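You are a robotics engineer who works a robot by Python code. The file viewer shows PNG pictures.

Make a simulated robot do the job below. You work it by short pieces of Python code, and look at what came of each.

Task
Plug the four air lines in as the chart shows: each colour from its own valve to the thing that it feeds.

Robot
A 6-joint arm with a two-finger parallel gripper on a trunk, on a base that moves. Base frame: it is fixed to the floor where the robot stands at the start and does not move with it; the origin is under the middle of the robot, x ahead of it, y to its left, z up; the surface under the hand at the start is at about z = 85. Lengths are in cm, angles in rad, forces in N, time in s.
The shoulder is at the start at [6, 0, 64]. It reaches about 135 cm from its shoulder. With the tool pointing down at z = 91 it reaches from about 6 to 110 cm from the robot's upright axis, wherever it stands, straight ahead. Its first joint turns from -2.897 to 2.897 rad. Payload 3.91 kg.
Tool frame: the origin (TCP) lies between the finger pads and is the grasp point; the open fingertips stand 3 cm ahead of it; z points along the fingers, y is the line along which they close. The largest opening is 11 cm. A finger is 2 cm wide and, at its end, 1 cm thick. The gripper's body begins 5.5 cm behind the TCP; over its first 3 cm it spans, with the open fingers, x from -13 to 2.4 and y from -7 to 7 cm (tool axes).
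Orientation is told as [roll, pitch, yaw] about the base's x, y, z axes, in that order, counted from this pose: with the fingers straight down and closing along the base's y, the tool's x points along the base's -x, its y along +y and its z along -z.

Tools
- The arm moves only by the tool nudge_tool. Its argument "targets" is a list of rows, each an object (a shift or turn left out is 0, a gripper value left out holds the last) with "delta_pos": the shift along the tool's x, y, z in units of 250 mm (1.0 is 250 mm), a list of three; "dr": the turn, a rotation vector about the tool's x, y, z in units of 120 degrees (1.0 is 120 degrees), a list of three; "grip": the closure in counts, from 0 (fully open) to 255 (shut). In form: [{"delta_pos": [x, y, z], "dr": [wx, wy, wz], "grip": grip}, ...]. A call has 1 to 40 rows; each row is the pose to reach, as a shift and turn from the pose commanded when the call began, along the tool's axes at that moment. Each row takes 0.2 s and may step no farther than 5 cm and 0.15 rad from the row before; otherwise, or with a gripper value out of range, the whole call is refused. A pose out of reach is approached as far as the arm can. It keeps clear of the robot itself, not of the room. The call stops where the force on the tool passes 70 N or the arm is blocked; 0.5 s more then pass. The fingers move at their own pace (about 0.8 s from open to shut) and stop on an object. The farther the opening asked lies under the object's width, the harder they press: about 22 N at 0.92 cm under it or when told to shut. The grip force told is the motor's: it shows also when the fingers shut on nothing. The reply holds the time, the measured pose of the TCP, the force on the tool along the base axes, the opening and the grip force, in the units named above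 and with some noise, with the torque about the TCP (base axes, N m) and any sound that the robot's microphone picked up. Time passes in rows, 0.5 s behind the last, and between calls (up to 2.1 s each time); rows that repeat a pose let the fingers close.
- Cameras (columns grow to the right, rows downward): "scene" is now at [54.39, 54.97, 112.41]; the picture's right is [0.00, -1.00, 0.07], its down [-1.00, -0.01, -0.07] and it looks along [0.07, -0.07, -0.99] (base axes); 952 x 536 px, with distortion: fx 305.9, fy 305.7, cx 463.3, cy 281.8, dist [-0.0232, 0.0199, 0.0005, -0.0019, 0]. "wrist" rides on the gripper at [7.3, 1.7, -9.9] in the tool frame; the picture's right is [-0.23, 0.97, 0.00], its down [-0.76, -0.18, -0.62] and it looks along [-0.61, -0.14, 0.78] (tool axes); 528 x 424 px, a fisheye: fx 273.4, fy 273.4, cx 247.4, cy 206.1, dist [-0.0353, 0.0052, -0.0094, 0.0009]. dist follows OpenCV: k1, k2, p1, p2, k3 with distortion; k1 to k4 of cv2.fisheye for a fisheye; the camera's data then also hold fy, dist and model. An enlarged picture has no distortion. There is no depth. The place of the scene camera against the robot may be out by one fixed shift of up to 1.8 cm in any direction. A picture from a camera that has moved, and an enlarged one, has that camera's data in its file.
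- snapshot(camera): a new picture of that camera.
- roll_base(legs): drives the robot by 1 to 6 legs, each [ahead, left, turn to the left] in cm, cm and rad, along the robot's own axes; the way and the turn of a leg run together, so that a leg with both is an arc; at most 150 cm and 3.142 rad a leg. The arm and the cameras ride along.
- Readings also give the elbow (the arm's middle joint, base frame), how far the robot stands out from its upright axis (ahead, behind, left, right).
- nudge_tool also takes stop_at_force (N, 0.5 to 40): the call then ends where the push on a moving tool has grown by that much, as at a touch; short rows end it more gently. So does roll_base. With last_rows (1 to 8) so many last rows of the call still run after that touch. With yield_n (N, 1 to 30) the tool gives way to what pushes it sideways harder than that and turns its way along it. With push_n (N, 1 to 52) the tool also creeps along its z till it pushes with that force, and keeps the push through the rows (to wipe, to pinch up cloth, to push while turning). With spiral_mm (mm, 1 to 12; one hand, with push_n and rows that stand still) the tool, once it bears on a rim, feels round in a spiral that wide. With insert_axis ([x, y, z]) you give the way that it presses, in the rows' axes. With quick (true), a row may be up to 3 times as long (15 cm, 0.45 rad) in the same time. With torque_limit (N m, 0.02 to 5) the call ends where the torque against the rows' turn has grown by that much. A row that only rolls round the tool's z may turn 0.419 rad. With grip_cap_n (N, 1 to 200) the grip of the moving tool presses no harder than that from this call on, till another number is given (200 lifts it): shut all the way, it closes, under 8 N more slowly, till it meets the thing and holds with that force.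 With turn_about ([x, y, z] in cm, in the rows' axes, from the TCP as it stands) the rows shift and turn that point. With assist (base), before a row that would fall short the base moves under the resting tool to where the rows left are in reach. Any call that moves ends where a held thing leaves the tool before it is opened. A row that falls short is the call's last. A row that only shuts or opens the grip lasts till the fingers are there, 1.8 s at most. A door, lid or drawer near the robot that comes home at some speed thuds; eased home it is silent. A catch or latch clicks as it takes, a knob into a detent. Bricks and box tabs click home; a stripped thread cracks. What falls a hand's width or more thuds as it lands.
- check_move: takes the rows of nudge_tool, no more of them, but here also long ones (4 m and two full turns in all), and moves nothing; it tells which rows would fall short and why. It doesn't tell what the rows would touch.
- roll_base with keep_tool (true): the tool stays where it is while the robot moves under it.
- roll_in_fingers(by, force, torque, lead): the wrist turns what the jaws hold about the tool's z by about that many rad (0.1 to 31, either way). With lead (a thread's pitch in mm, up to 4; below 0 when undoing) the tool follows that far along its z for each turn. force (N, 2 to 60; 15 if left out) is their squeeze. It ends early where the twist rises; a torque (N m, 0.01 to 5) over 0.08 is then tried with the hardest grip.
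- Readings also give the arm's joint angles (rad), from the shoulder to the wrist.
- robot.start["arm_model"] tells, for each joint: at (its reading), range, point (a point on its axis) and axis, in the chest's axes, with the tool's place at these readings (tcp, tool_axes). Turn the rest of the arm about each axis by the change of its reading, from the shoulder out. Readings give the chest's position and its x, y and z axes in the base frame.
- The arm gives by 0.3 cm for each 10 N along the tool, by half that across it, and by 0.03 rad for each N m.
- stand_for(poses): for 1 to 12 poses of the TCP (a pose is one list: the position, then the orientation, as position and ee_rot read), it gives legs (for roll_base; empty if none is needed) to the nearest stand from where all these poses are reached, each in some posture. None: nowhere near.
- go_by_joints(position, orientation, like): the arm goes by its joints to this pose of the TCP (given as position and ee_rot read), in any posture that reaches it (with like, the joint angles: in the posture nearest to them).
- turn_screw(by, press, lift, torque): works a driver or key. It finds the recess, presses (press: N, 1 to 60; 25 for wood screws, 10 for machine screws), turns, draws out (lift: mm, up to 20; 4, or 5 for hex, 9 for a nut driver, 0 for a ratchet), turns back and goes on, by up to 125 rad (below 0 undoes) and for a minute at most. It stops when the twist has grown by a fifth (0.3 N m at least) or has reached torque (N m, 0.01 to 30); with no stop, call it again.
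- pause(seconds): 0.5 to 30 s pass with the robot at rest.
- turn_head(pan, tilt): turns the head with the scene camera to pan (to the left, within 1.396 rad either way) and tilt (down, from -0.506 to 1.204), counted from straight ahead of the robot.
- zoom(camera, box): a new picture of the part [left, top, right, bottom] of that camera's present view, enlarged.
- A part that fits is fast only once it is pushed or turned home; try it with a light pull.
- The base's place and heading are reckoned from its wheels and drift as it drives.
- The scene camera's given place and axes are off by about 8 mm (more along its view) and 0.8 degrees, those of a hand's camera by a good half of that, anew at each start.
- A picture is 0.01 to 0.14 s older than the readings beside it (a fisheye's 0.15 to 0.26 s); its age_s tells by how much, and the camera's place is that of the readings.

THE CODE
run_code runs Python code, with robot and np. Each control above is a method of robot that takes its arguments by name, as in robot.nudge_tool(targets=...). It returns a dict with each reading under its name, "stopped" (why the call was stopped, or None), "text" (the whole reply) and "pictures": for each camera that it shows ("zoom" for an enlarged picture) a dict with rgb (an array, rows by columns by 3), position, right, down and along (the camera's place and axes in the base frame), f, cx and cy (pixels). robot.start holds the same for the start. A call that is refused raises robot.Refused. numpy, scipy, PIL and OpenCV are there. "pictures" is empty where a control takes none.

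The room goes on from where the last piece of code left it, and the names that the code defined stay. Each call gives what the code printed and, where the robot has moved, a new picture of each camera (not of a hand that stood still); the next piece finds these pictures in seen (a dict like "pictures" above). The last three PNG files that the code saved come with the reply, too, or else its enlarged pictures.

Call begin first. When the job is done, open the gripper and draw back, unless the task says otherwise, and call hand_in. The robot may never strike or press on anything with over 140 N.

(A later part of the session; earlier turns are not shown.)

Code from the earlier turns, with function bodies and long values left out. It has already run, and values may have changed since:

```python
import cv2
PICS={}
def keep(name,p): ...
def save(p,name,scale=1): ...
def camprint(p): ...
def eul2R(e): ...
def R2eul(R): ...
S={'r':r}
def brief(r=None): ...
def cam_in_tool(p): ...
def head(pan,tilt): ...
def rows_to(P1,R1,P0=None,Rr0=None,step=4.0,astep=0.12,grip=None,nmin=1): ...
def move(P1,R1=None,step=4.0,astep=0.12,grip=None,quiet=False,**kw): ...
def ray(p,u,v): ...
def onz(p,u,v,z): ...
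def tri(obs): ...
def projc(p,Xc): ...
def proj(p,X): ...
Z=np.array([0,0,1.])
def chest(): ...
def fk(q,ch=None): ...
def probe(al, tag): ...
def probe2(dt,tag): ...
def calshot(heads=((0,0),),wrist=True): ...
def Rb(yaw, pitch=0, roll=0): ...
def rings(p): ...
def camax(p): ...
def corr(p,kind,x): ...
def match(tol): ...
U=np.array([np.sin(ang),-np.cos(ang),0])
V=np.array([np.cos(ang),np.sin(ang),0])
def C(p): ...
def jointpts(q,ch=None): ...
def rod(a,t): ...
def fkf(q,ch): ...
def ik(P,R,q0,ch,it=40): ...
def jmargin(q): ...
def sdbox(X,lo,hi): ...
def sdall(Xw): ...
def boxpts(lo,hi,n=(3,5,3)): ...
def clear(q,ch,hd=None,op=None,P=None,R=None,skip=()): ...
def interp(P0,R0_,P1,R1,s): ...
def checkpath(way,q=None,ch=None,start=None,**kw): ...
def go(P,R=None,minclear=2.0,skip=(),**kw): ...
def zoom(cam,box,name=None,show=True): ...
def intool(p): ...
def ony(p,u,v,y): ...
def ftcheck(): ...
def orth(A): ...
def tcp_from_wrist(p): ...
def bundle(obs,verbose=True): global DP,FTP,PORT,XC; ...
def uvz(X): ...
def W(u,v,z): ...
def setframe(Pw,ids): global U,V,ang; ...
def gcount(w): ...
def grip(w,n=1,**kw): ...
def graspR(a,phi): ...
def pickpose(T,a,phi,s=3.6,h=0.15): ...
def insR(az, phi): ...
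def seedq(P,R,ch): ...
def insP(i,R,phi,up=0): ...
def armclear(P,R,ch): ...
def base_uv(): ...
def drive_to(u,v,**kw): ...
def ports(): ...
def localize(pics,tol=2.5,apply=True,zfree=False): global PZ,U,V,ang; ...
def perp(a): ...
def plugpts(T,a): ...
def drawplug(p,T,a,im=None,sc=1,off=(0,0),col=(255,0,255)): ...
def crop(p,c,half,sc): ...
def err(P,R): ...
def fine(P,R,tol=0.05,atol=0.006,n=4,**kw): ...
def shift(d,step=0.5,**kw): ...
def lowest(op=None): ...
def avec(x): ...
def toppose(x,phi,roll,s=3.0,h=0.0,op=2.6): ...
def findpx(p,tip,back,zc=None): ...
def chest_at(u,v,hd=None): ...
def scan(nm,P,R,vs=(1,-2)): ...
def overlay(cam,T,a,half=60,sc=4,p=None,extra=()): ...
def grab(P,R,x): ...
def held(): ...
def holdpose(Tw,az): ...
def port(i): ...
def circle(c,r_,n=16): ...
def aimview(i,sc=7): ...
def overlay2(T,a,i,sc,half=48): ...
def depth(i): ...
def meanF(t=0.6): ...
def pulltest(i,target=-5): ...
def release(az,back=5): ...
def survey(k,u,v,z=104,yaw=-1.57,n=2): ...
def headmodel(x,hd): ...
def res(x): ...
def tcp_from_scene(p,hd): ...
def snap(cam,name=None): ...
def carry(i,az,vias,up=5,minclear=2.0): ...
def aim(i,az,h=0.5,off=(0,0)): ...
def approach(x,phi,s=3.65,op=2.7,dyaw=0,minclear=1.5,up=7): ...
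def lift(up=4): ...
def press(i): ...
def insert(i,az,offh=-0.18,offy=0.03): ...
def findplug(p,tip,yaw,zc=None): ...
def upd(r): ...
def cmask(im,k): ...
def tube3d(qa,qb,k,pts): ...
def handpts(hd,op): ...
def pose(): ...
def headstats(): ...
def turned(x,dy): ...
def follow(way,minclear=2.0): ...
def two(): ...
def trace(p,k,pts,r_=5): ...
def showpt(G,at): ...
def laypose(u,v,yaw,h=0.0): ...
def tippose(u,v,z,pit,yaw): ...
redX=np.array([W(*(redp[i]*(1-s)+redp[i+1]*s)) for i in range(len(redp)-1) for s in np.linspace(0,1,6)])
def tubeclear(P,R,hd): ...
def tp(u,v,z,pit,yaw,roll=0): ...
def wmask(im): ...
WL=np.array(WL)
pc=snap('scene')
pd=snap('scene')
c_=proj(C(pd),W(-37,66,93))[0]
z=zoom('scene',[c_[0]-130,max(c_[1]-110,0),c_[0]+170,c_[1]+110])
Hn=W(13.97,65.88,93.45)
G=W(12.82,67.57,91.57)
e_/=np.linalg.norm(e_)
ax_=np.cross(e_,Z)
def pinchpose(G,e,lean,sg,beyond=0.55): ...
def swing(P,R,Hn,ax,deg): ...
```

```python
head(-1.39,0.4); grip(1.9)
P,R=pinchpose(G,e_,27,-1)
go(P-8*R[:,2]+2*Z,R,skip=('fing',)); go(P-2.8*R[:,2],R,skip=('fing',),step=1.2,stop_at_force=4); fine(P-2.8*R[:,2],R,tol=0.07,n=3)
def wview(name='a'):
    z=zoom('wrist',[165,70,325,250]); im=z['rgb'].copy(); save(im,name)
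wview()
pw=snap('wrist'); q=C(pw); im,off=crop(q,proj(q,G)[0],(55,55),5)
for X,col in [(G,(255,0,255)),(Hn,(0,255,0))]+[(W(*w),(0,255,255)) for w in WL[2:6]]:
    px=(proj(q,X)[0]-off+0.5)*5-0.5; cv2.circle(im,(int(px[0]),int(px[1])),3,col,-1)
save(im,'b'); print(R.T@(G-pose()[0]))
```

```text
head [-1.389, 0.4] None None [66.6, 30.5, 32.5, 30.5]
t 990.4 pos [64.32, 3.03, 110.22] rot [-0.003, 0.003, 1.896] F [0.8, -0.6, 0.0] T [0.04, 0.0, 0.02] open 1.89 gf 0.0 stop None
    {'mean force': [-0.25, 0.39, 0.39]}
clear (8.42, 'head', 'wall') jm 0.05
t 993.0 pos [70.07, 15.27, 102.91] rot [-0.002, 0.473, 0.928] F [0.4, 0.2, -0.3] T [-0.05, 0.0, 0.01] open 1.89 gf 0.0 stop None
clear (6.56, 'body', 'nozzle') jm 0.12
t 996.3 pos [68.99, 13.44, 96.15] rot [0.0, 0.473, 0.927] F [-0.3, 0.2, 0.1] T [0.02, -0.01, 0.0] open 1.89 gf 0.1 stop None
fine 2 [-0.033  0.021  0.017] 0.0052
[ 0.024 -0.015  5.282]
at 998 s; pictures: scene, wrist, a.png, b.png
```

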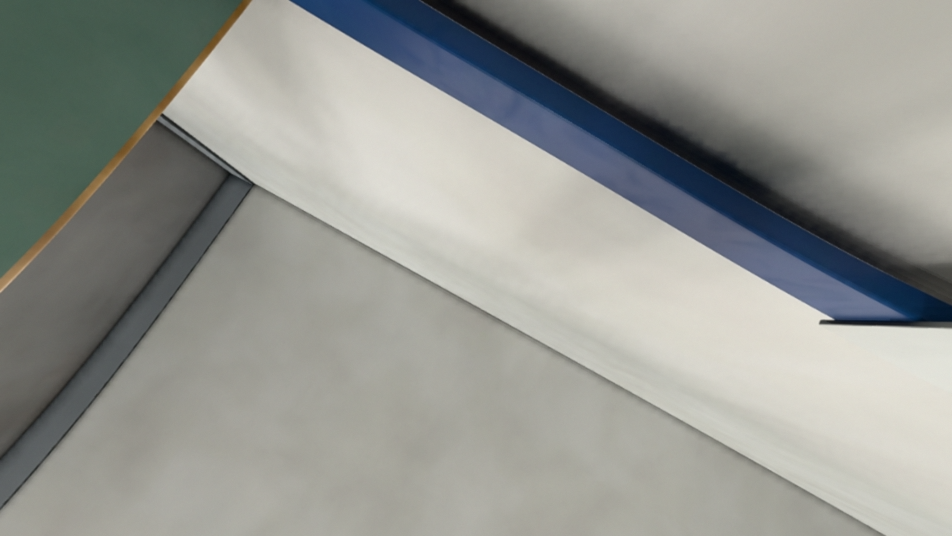

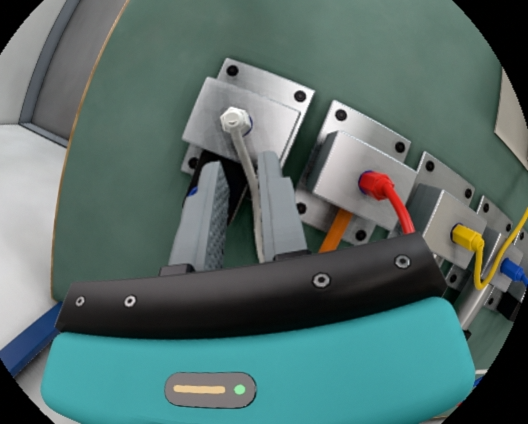

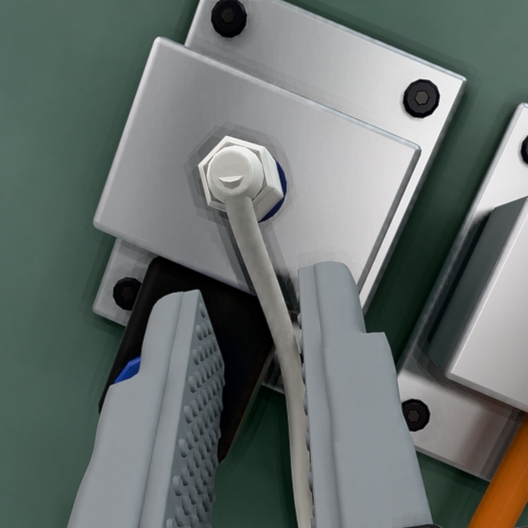

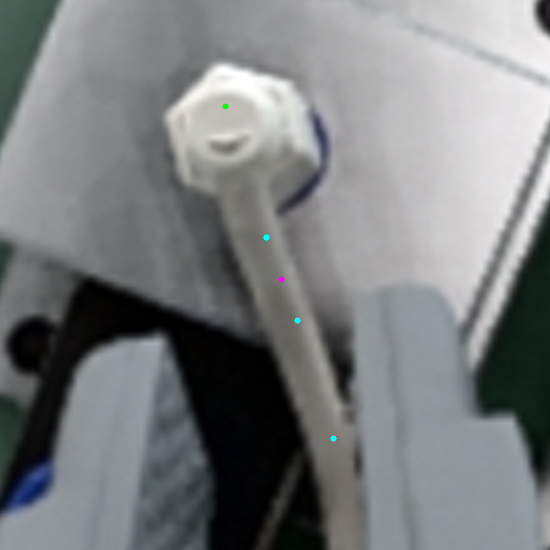

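```python
r=move(P,R,step=0.3,stop_at_force=3); print('low',lowest(),R.T@(G-pose()[0]))
r=grip(0,n=6,grip_cap_n=5); wview(); print(meanF())
```

```text
t 1000.1 pos [67.98, 12.28, 93.58] rot [-0.002, 0.47, 0.918] F [0.2, -0.3, 0.3] T [-0.03, 0.01, -0.02] open 1.89 gf 0.1 stop None
low 90.50548837472749 [ 0.02  -0.026  2.331]
t 1002.6 pos [67.97, 12.25, 93.61] rot [0.001, 0.473, 0.922] F [0.9, 0.4, -0.1] T [0.03, -0.02, 0.0] open 0.56 gf 3.5 stop None
    {'mean force': [0.38, 0.31, 0.12]}
[ 0.38  0.45 -0.13]
at 1003 s; pictures: scene, wrist, a.png
```

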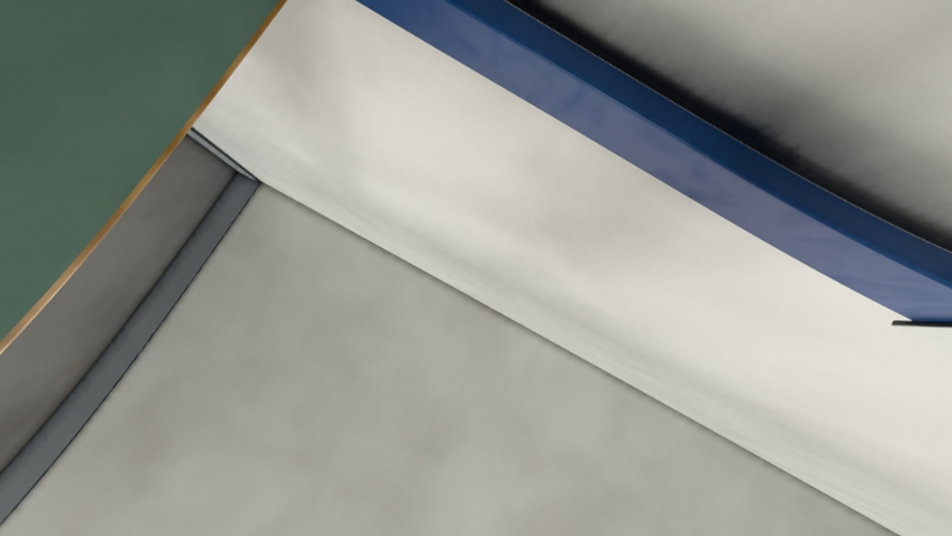

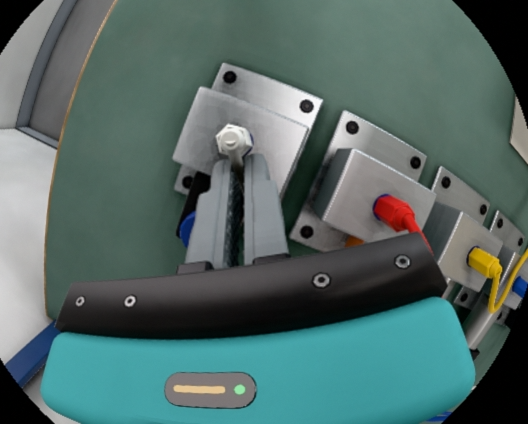

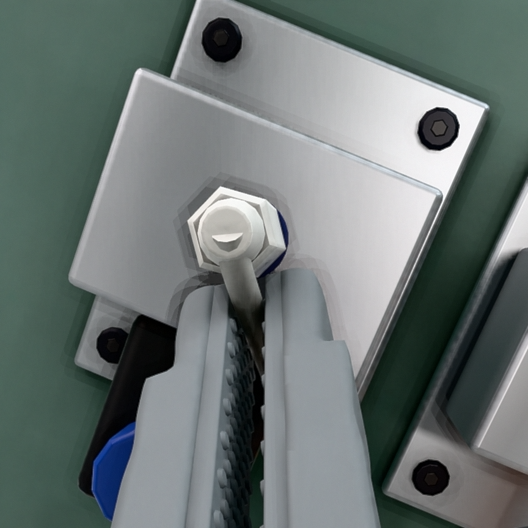

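```python
Pg,Rg=pose(); ims=[]
for d in range(10,71,10):
    Pn,Rn=swing(Pg,Rg,Hn,ax_,d); r=go(Pn,Rn,skip=('fing',),quiet=True,step=0.6,astep=0.06); F=meanF(); print(d,F,S['r']['opening'],r['stopped'])
    if d in (30,50,70): ims.append(zoom('wrist',[165,70,325,250])['rgb'])
    if r['stopped'] or np.linalg.norm(F)>3 or S['r']['opening']<0.3: break
save(np.concatenate(ims,1),'a')
```

```text
10 [-0.24 -0.69 -0.34] 0.56 None
20 [ 0.21 -0.57 -0.45] 0.56 None
30 [ 0.08 -0.92 -0.19] 0.56 None
40 [ 0.82  0.15 -0.36] 0.56 None
50 [-0.28 -0.96 -0.89] 0.56 None
60 [-0.1  -1.05 -0.54] 0.56 None
70 [-0.06 -0.11 -1.13] 0.56 None
at 1016 s; pictures: scene, wrist, a.png
```

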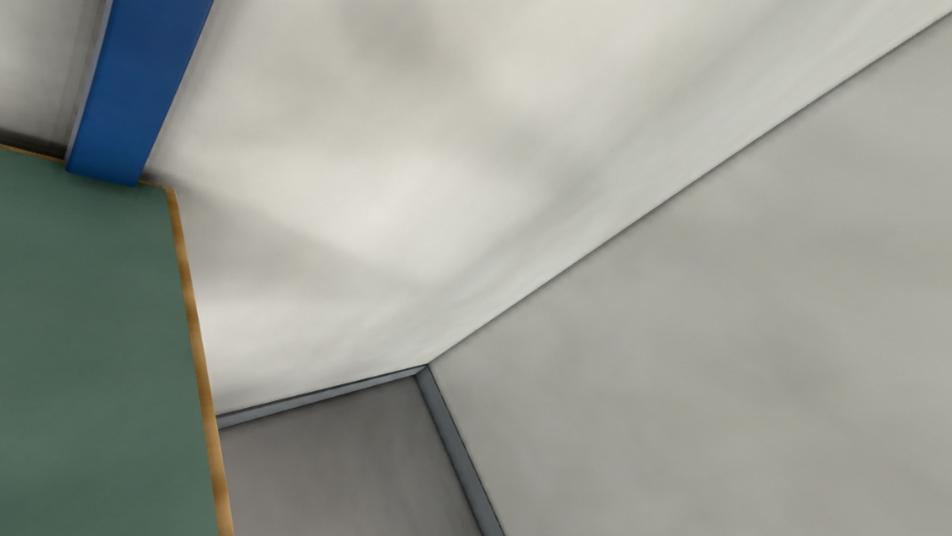

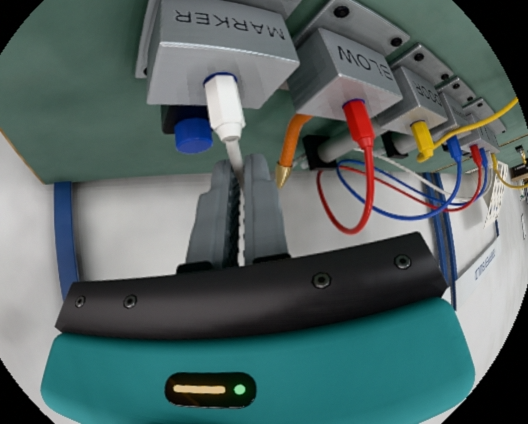

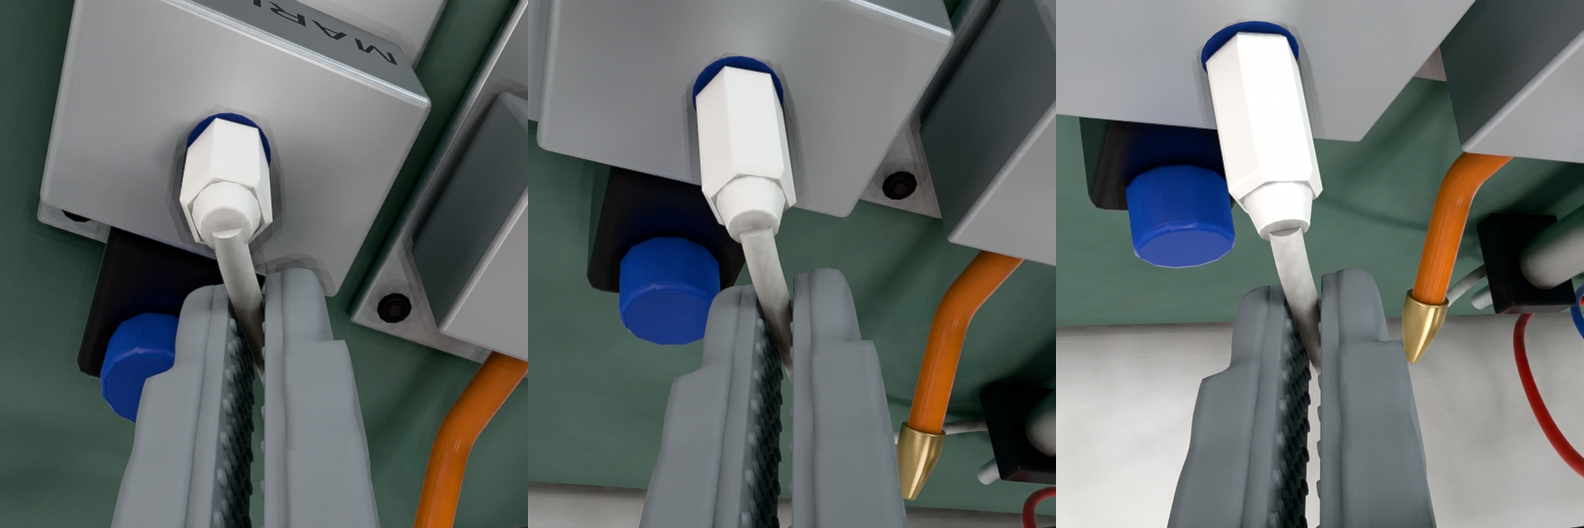

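```python
for d in (80,90,100):
    Pn,Rn=swing(Pg,Rg,Hn,ax_,d); Gn=Pn+Rn[:,2]*2.35; Rn=swing(Pg,Rg,Hn,ax_,70+(d-70)*0.4)[1]; Pn=Gn-Rn[:,2]*2.35
    r=go(Pn,Rn,skip=('fing',),quiet=True,step=0.6,astep=0.06); F=meanF(); print(d,F,S['r']['opening'],r['stopped'])
    if r['stopped'] or np.linalg.norm(F)>2.2 or S['r']['opening']<0.3: break
wview('b')
grip(2.4,n=4,grip_cap_n=200); Pc,Rc=pose(); go(Pc-4*Rc[:,2]+1*Z,Rc,skip=('fing',),step=0.8,quiet=True)
Pc,Rc=pose(); go(Pc+3*U+2*V+1*Z,rod(Z,0.5)@Rc,skip=('fing',),quiet=True); wview('a')
```

```text
80 [ 0.15 -0.67 -2.  ] 0.56 None
90 [-0.29 -0.58 -3.81] 0.56 None
t 1020.5 pos [66.13, 9.87, 97.05] rot [0.018, -0.891, 0.915] F [0.4, 0.9, 0.2] T [-0.05, 0.0, 0.0] open 2.36 gf 0.0 stop None
    {'mean force': [-0.05, -0.12, -0.46]}
at 1024 s; pictures: scene, wrist, b.png, a.png
```

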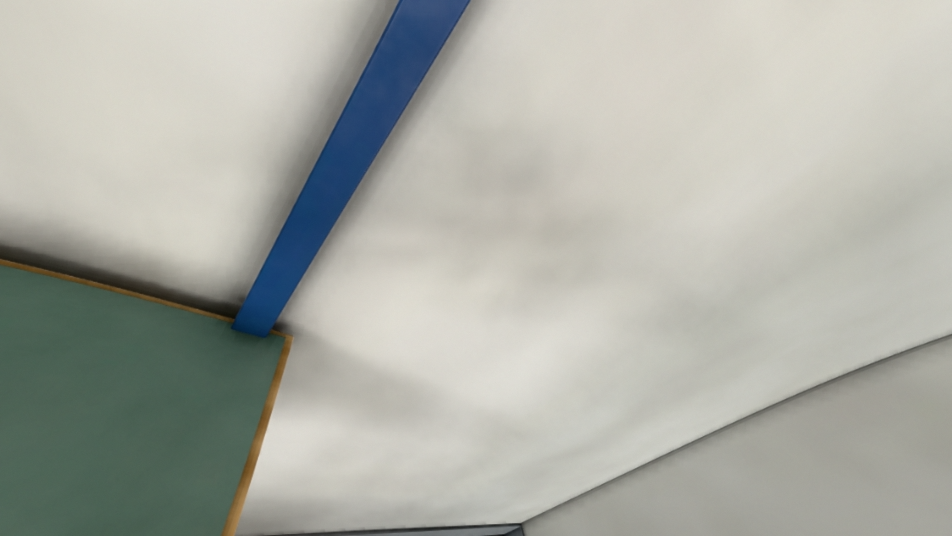

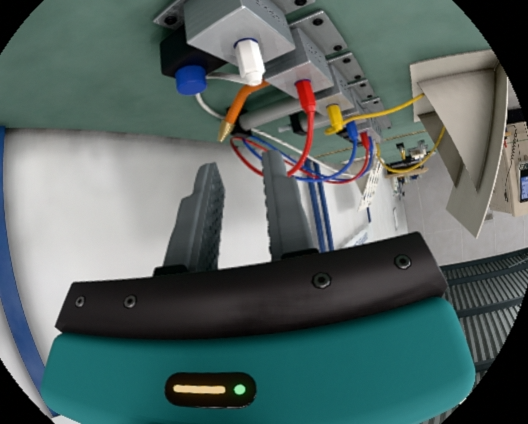

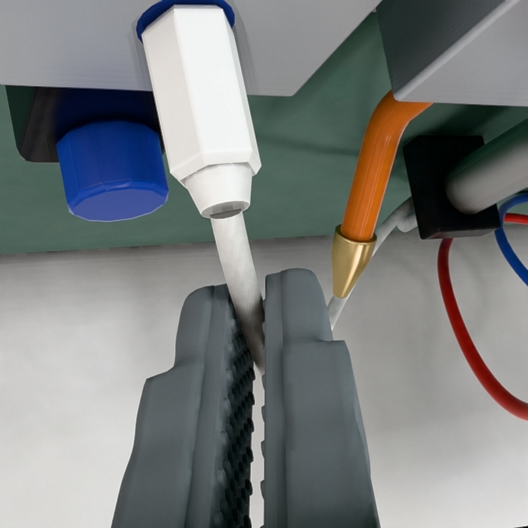

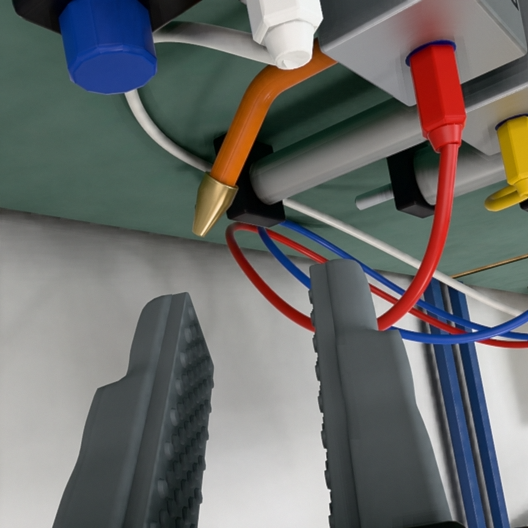

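```python
Pc,Rc=pose(); go(Pc+2*U-2*V+6*Z,Rc,skip=('fing',),quiet=True)
go(W(24,64,109),Rb(1.57,0),skip=('fing',),quiet=True); head(0,0)
go(W(22,80,107),Rb(1.57,0),skip=('fing',),quiet=True); upd(robot.pause(seconds=0.6)); pa=snap('scene'); PICS['wa2']=pa; save(pa,'a')
go(W(18,62,108),Rb(1.57,0),skip=('fing',),quiet=True); upd(robot.pause(seconds=0.6)); pb=snap('scene'); PICS['wb2']=pb
save(zoom('scene',[480,290,680,440]),'b')
```

```text
head [-0.002, 0.0] None None [69.5, 30.5, 30.5, 30.5]
at 1034 s; pictures: scene, wrist, a.png, b.png
```

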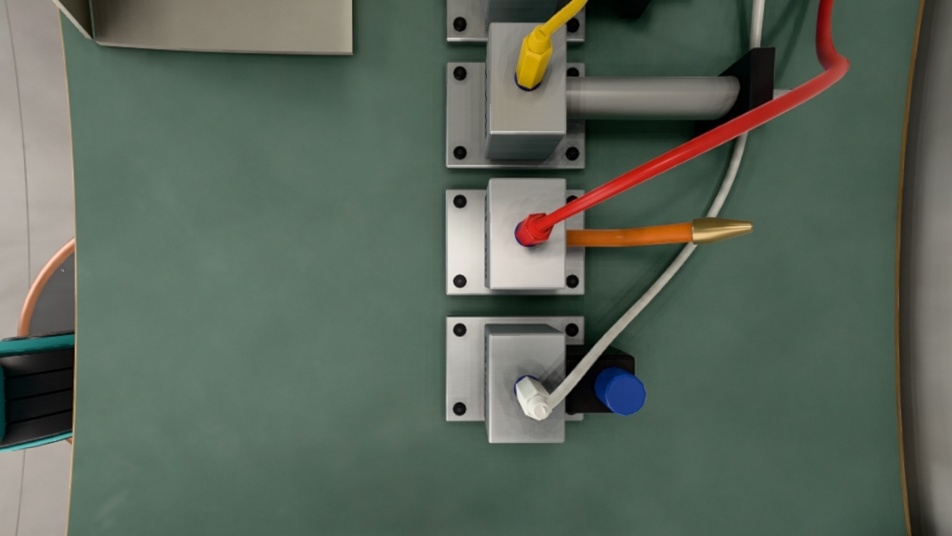

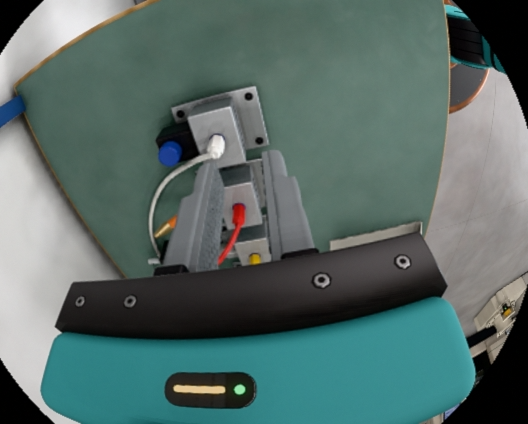

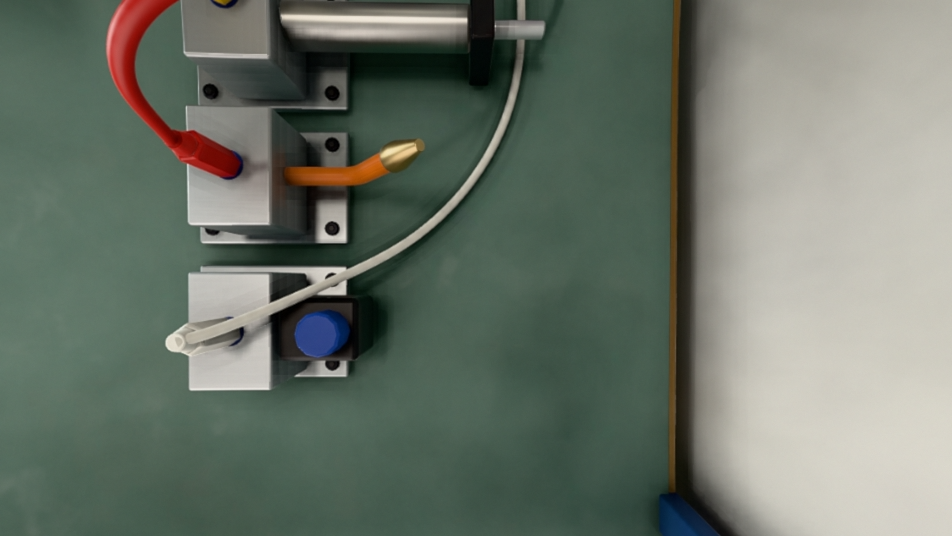

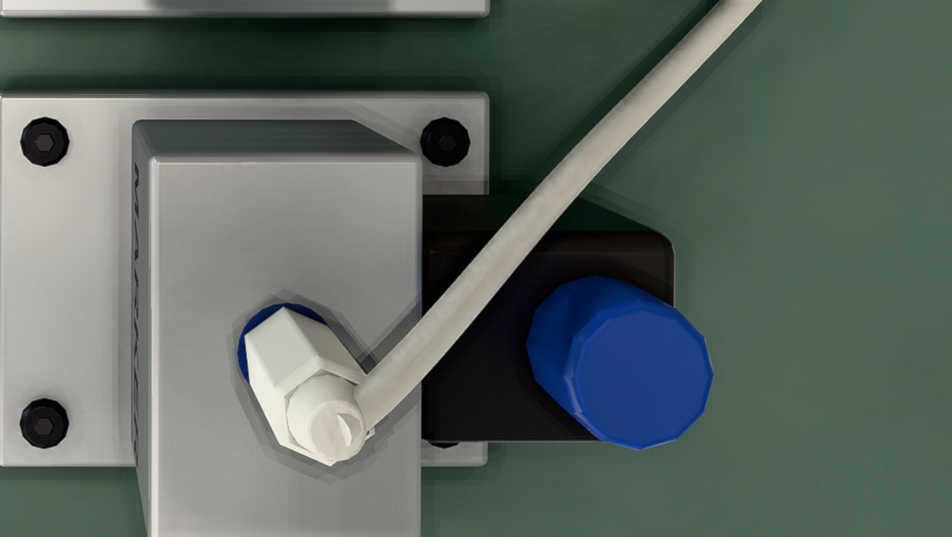

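```python
go(W(14,50,106),Rb(1.57,0),skip=('fing',),quiet=True)
upd(robot.nudge_tool(targets=[{'grip':0}]*2))
head(-0.75,-0.3); p=snap('scene'); q=C(p)
cs=proj(q,np.array([port(i) for i in range(8)])); print(cs.round())
def zb(ids,m=55):
    c=cs[ids]; return [max(c[:,0].min()-m*1.6,0),max(c[:,1].min()-m,0),min(c[:,0].max()+m*1.6,951),min(c[:,1].max()+m,535)]
save(np.rot90(zoom('scene',zb([0,1,2,3],30))['rgb'],1).copy(),'a'); save(np.rot90(zoom('scene',zb([4,5,6,7]))['rgb'],1).copy(),'b',1.4)
```

```text
head [-0.749, -0.302] None None [54.1, 30.5, 38.6, 30.5]
[[386. -59.]
 [382. -21.]
 [378.  19.]
 [374.  63.]
 [361. 175.]
 [348. 293.]
 [331. 446.]
 [303. 661.]]
at 1039 s; pictures: scene, wrist, a.png, b.png
```

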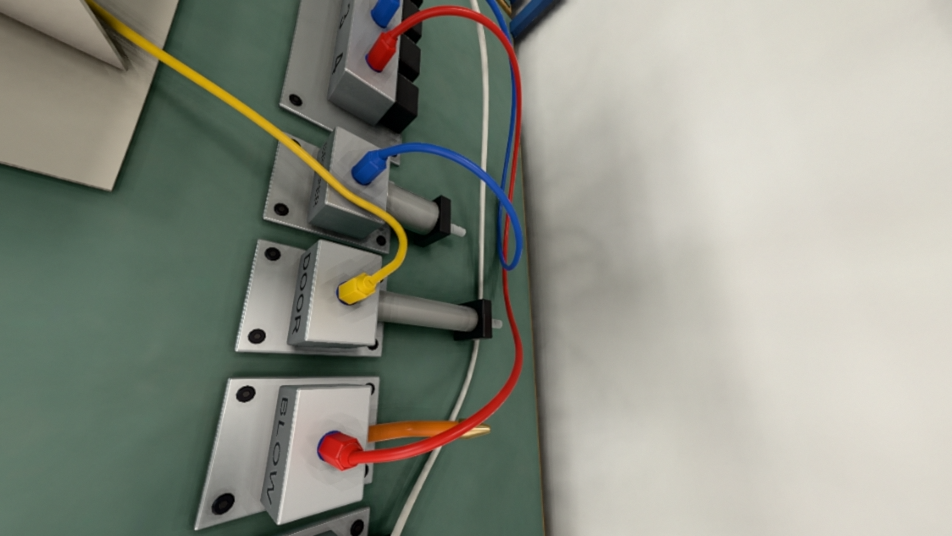

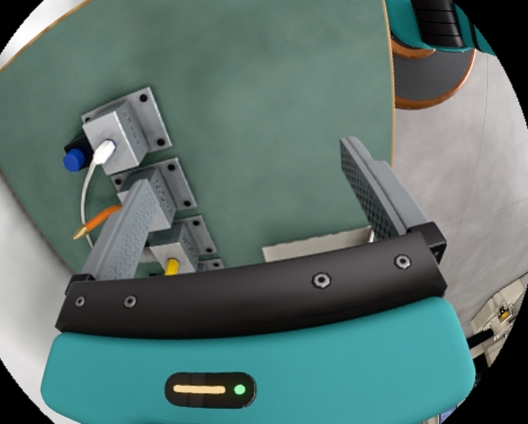

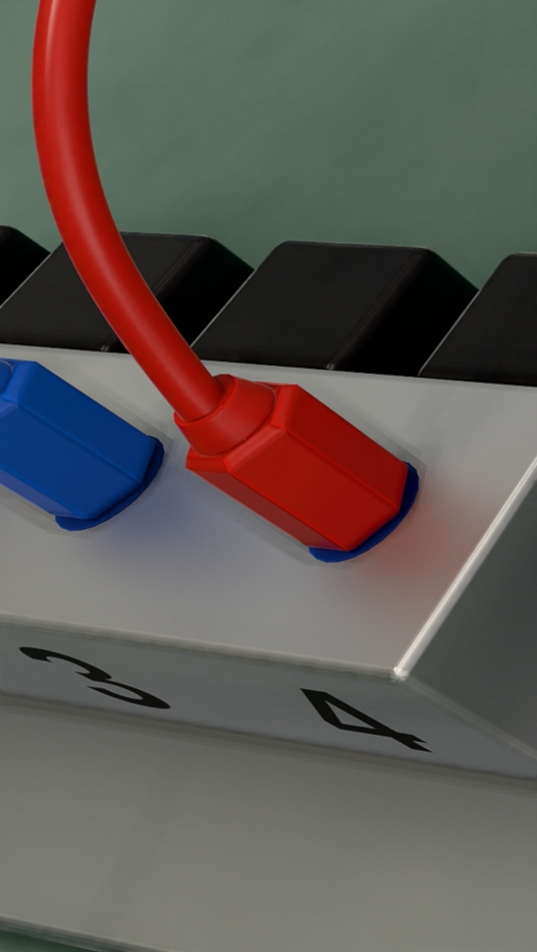

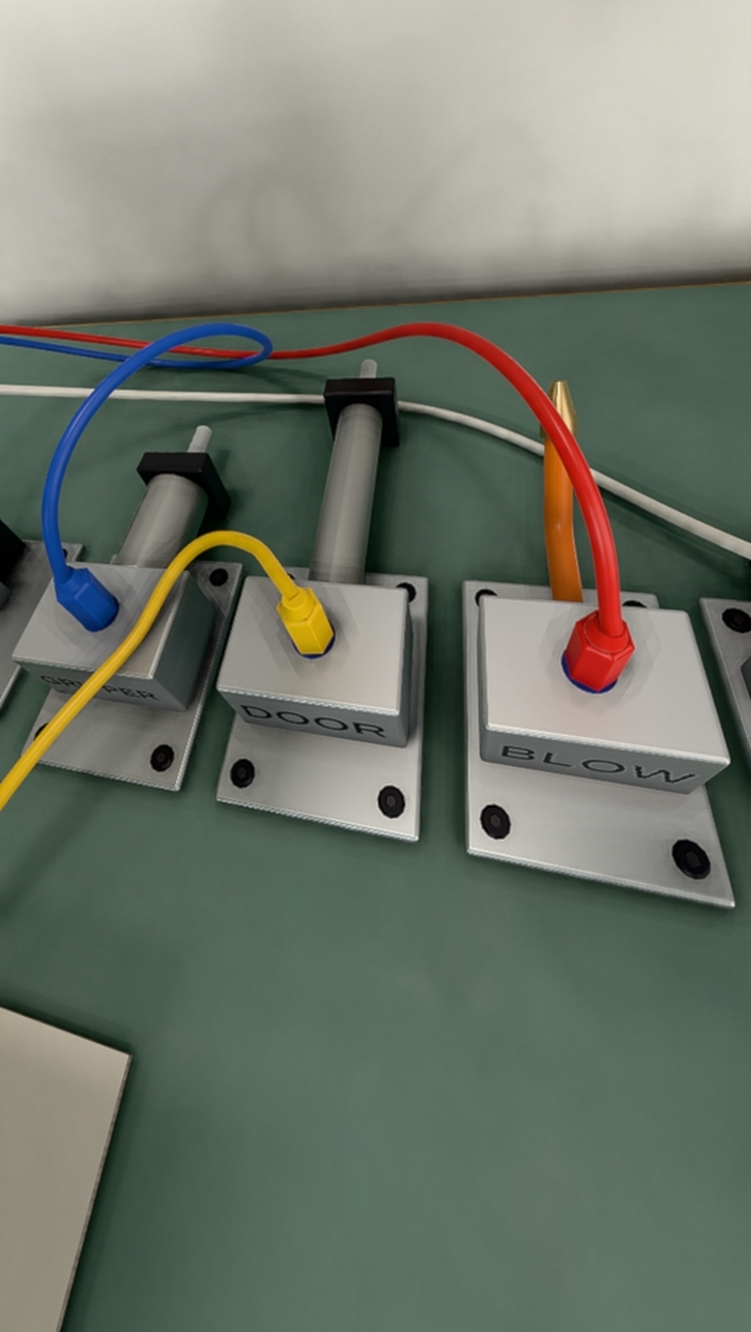

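```python
go(W(14,54,106),rod(V,0.35)@Rb(1.57,0),quiet=True); head(-0.4,-0.45); p=snap('scene'); q=C(p)
cs=proj(q,np.array([port(i)+[0,0,1.5] for i in range(8)])); print(cs.round())
save(np.rot90(zoom('scene',zb([0,1,2,3],40))['rgb'],1).copy(),'a',1.4)
go(W(24,48,108),Rb(1.57,0),quiet=True); head(-0.75,0); p=snap('scene'); q=C(p); cs=proj(q,np.array([port(i)+[0,0,1.5] for i in range(8)]))
save(np.rot90(zoom('scene',zb([6,7],60))['rgb'],1).copy(),'b'); brief()
```

```text
head [-0.398, -0.452] None None [58.5, 30.5, 36.5, 30.5]
[[ 417.  187.]
 [ 418.  206.]
 [ 420.  230.]
 [ 421.  258.]
 [ 427.  345.]
 [ 434.  462.]
 [ 446.  696.]
 [ 515. 3169.]]
head [-0.749, 0.002] None None [55.4, 30.5, 30.5, 30.5]
t 1043.9 pos [52.39, -5.45, 107.93] rot [0.009, -0.003, 1.9] F [-0.6, -0.3, -0.9] T [0.01, 0.03, -0.01] open 11.01 gf 0.2 stop None
at 1044 s; pictures: scene, wrist, a.png, b.png
```

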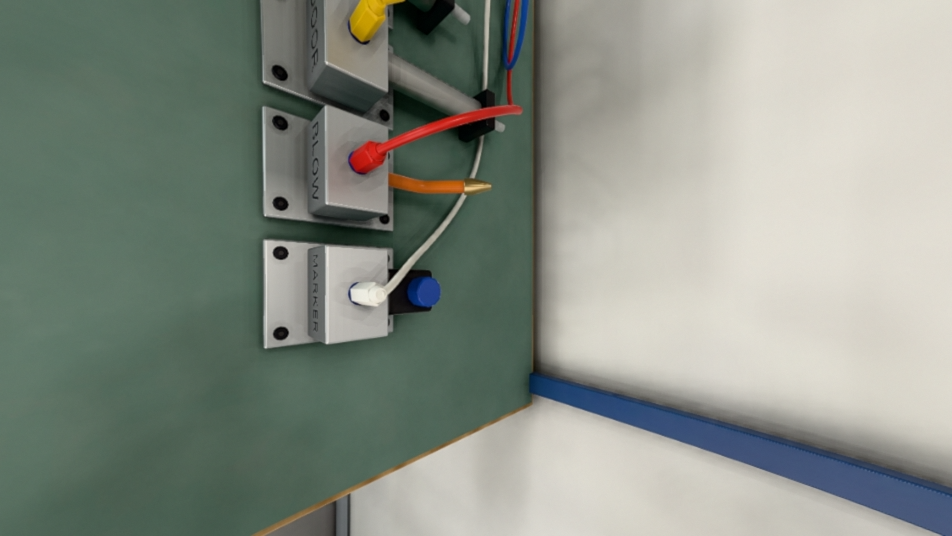

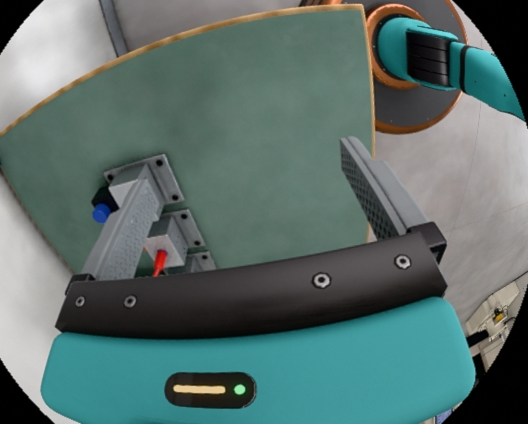

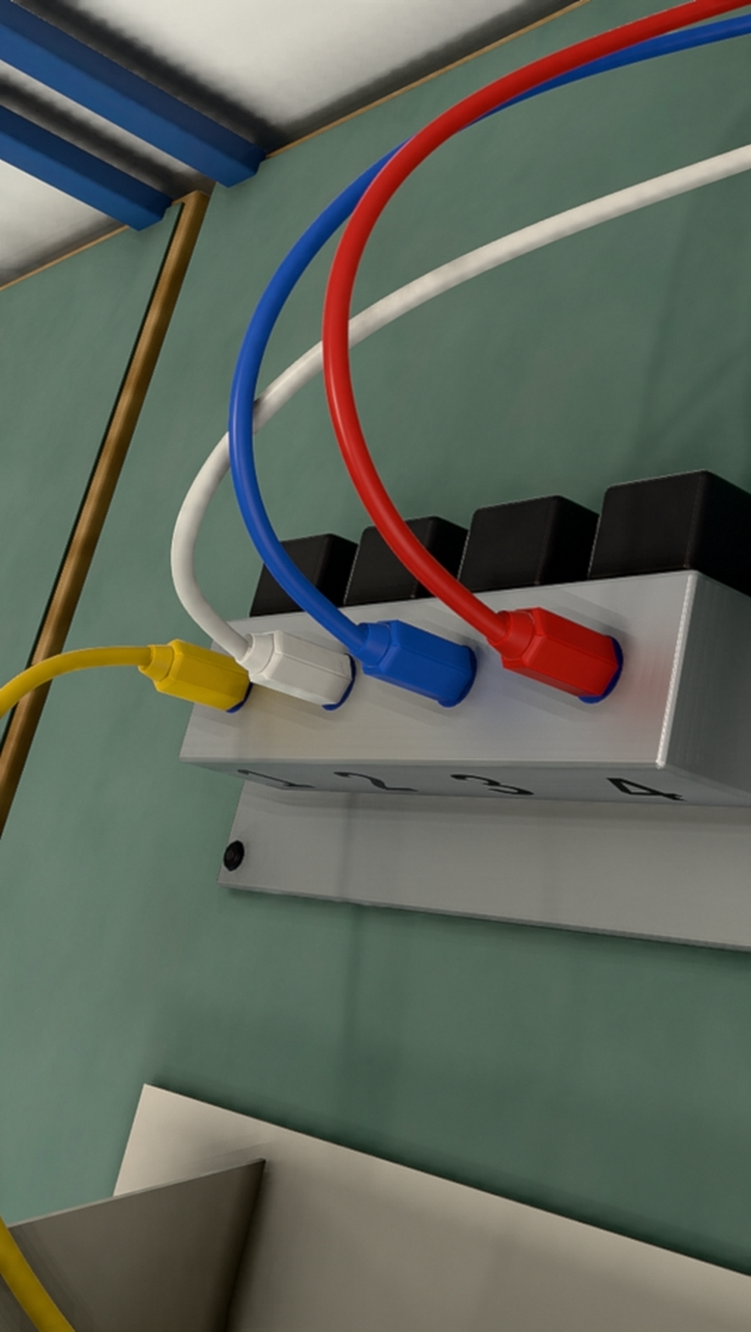

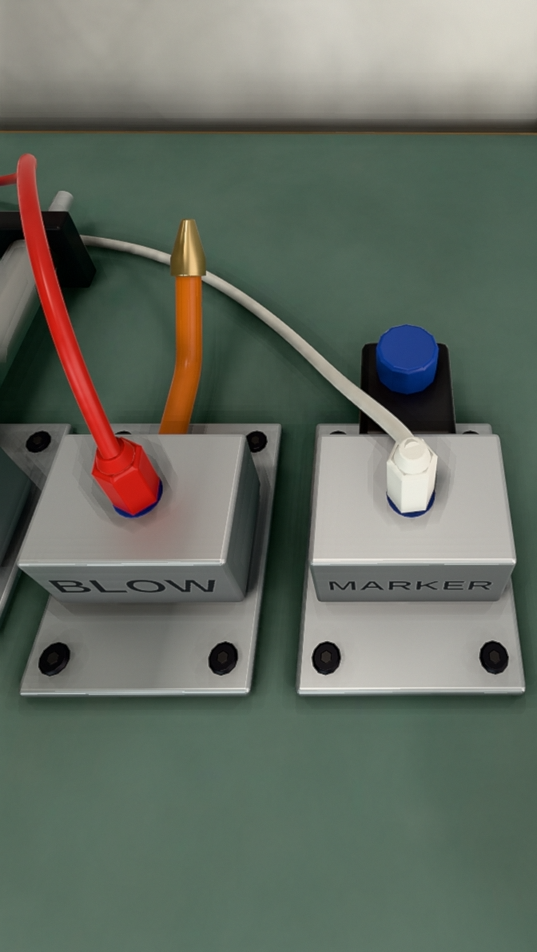

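Request:
hand_in()

```text
Handed in.
```

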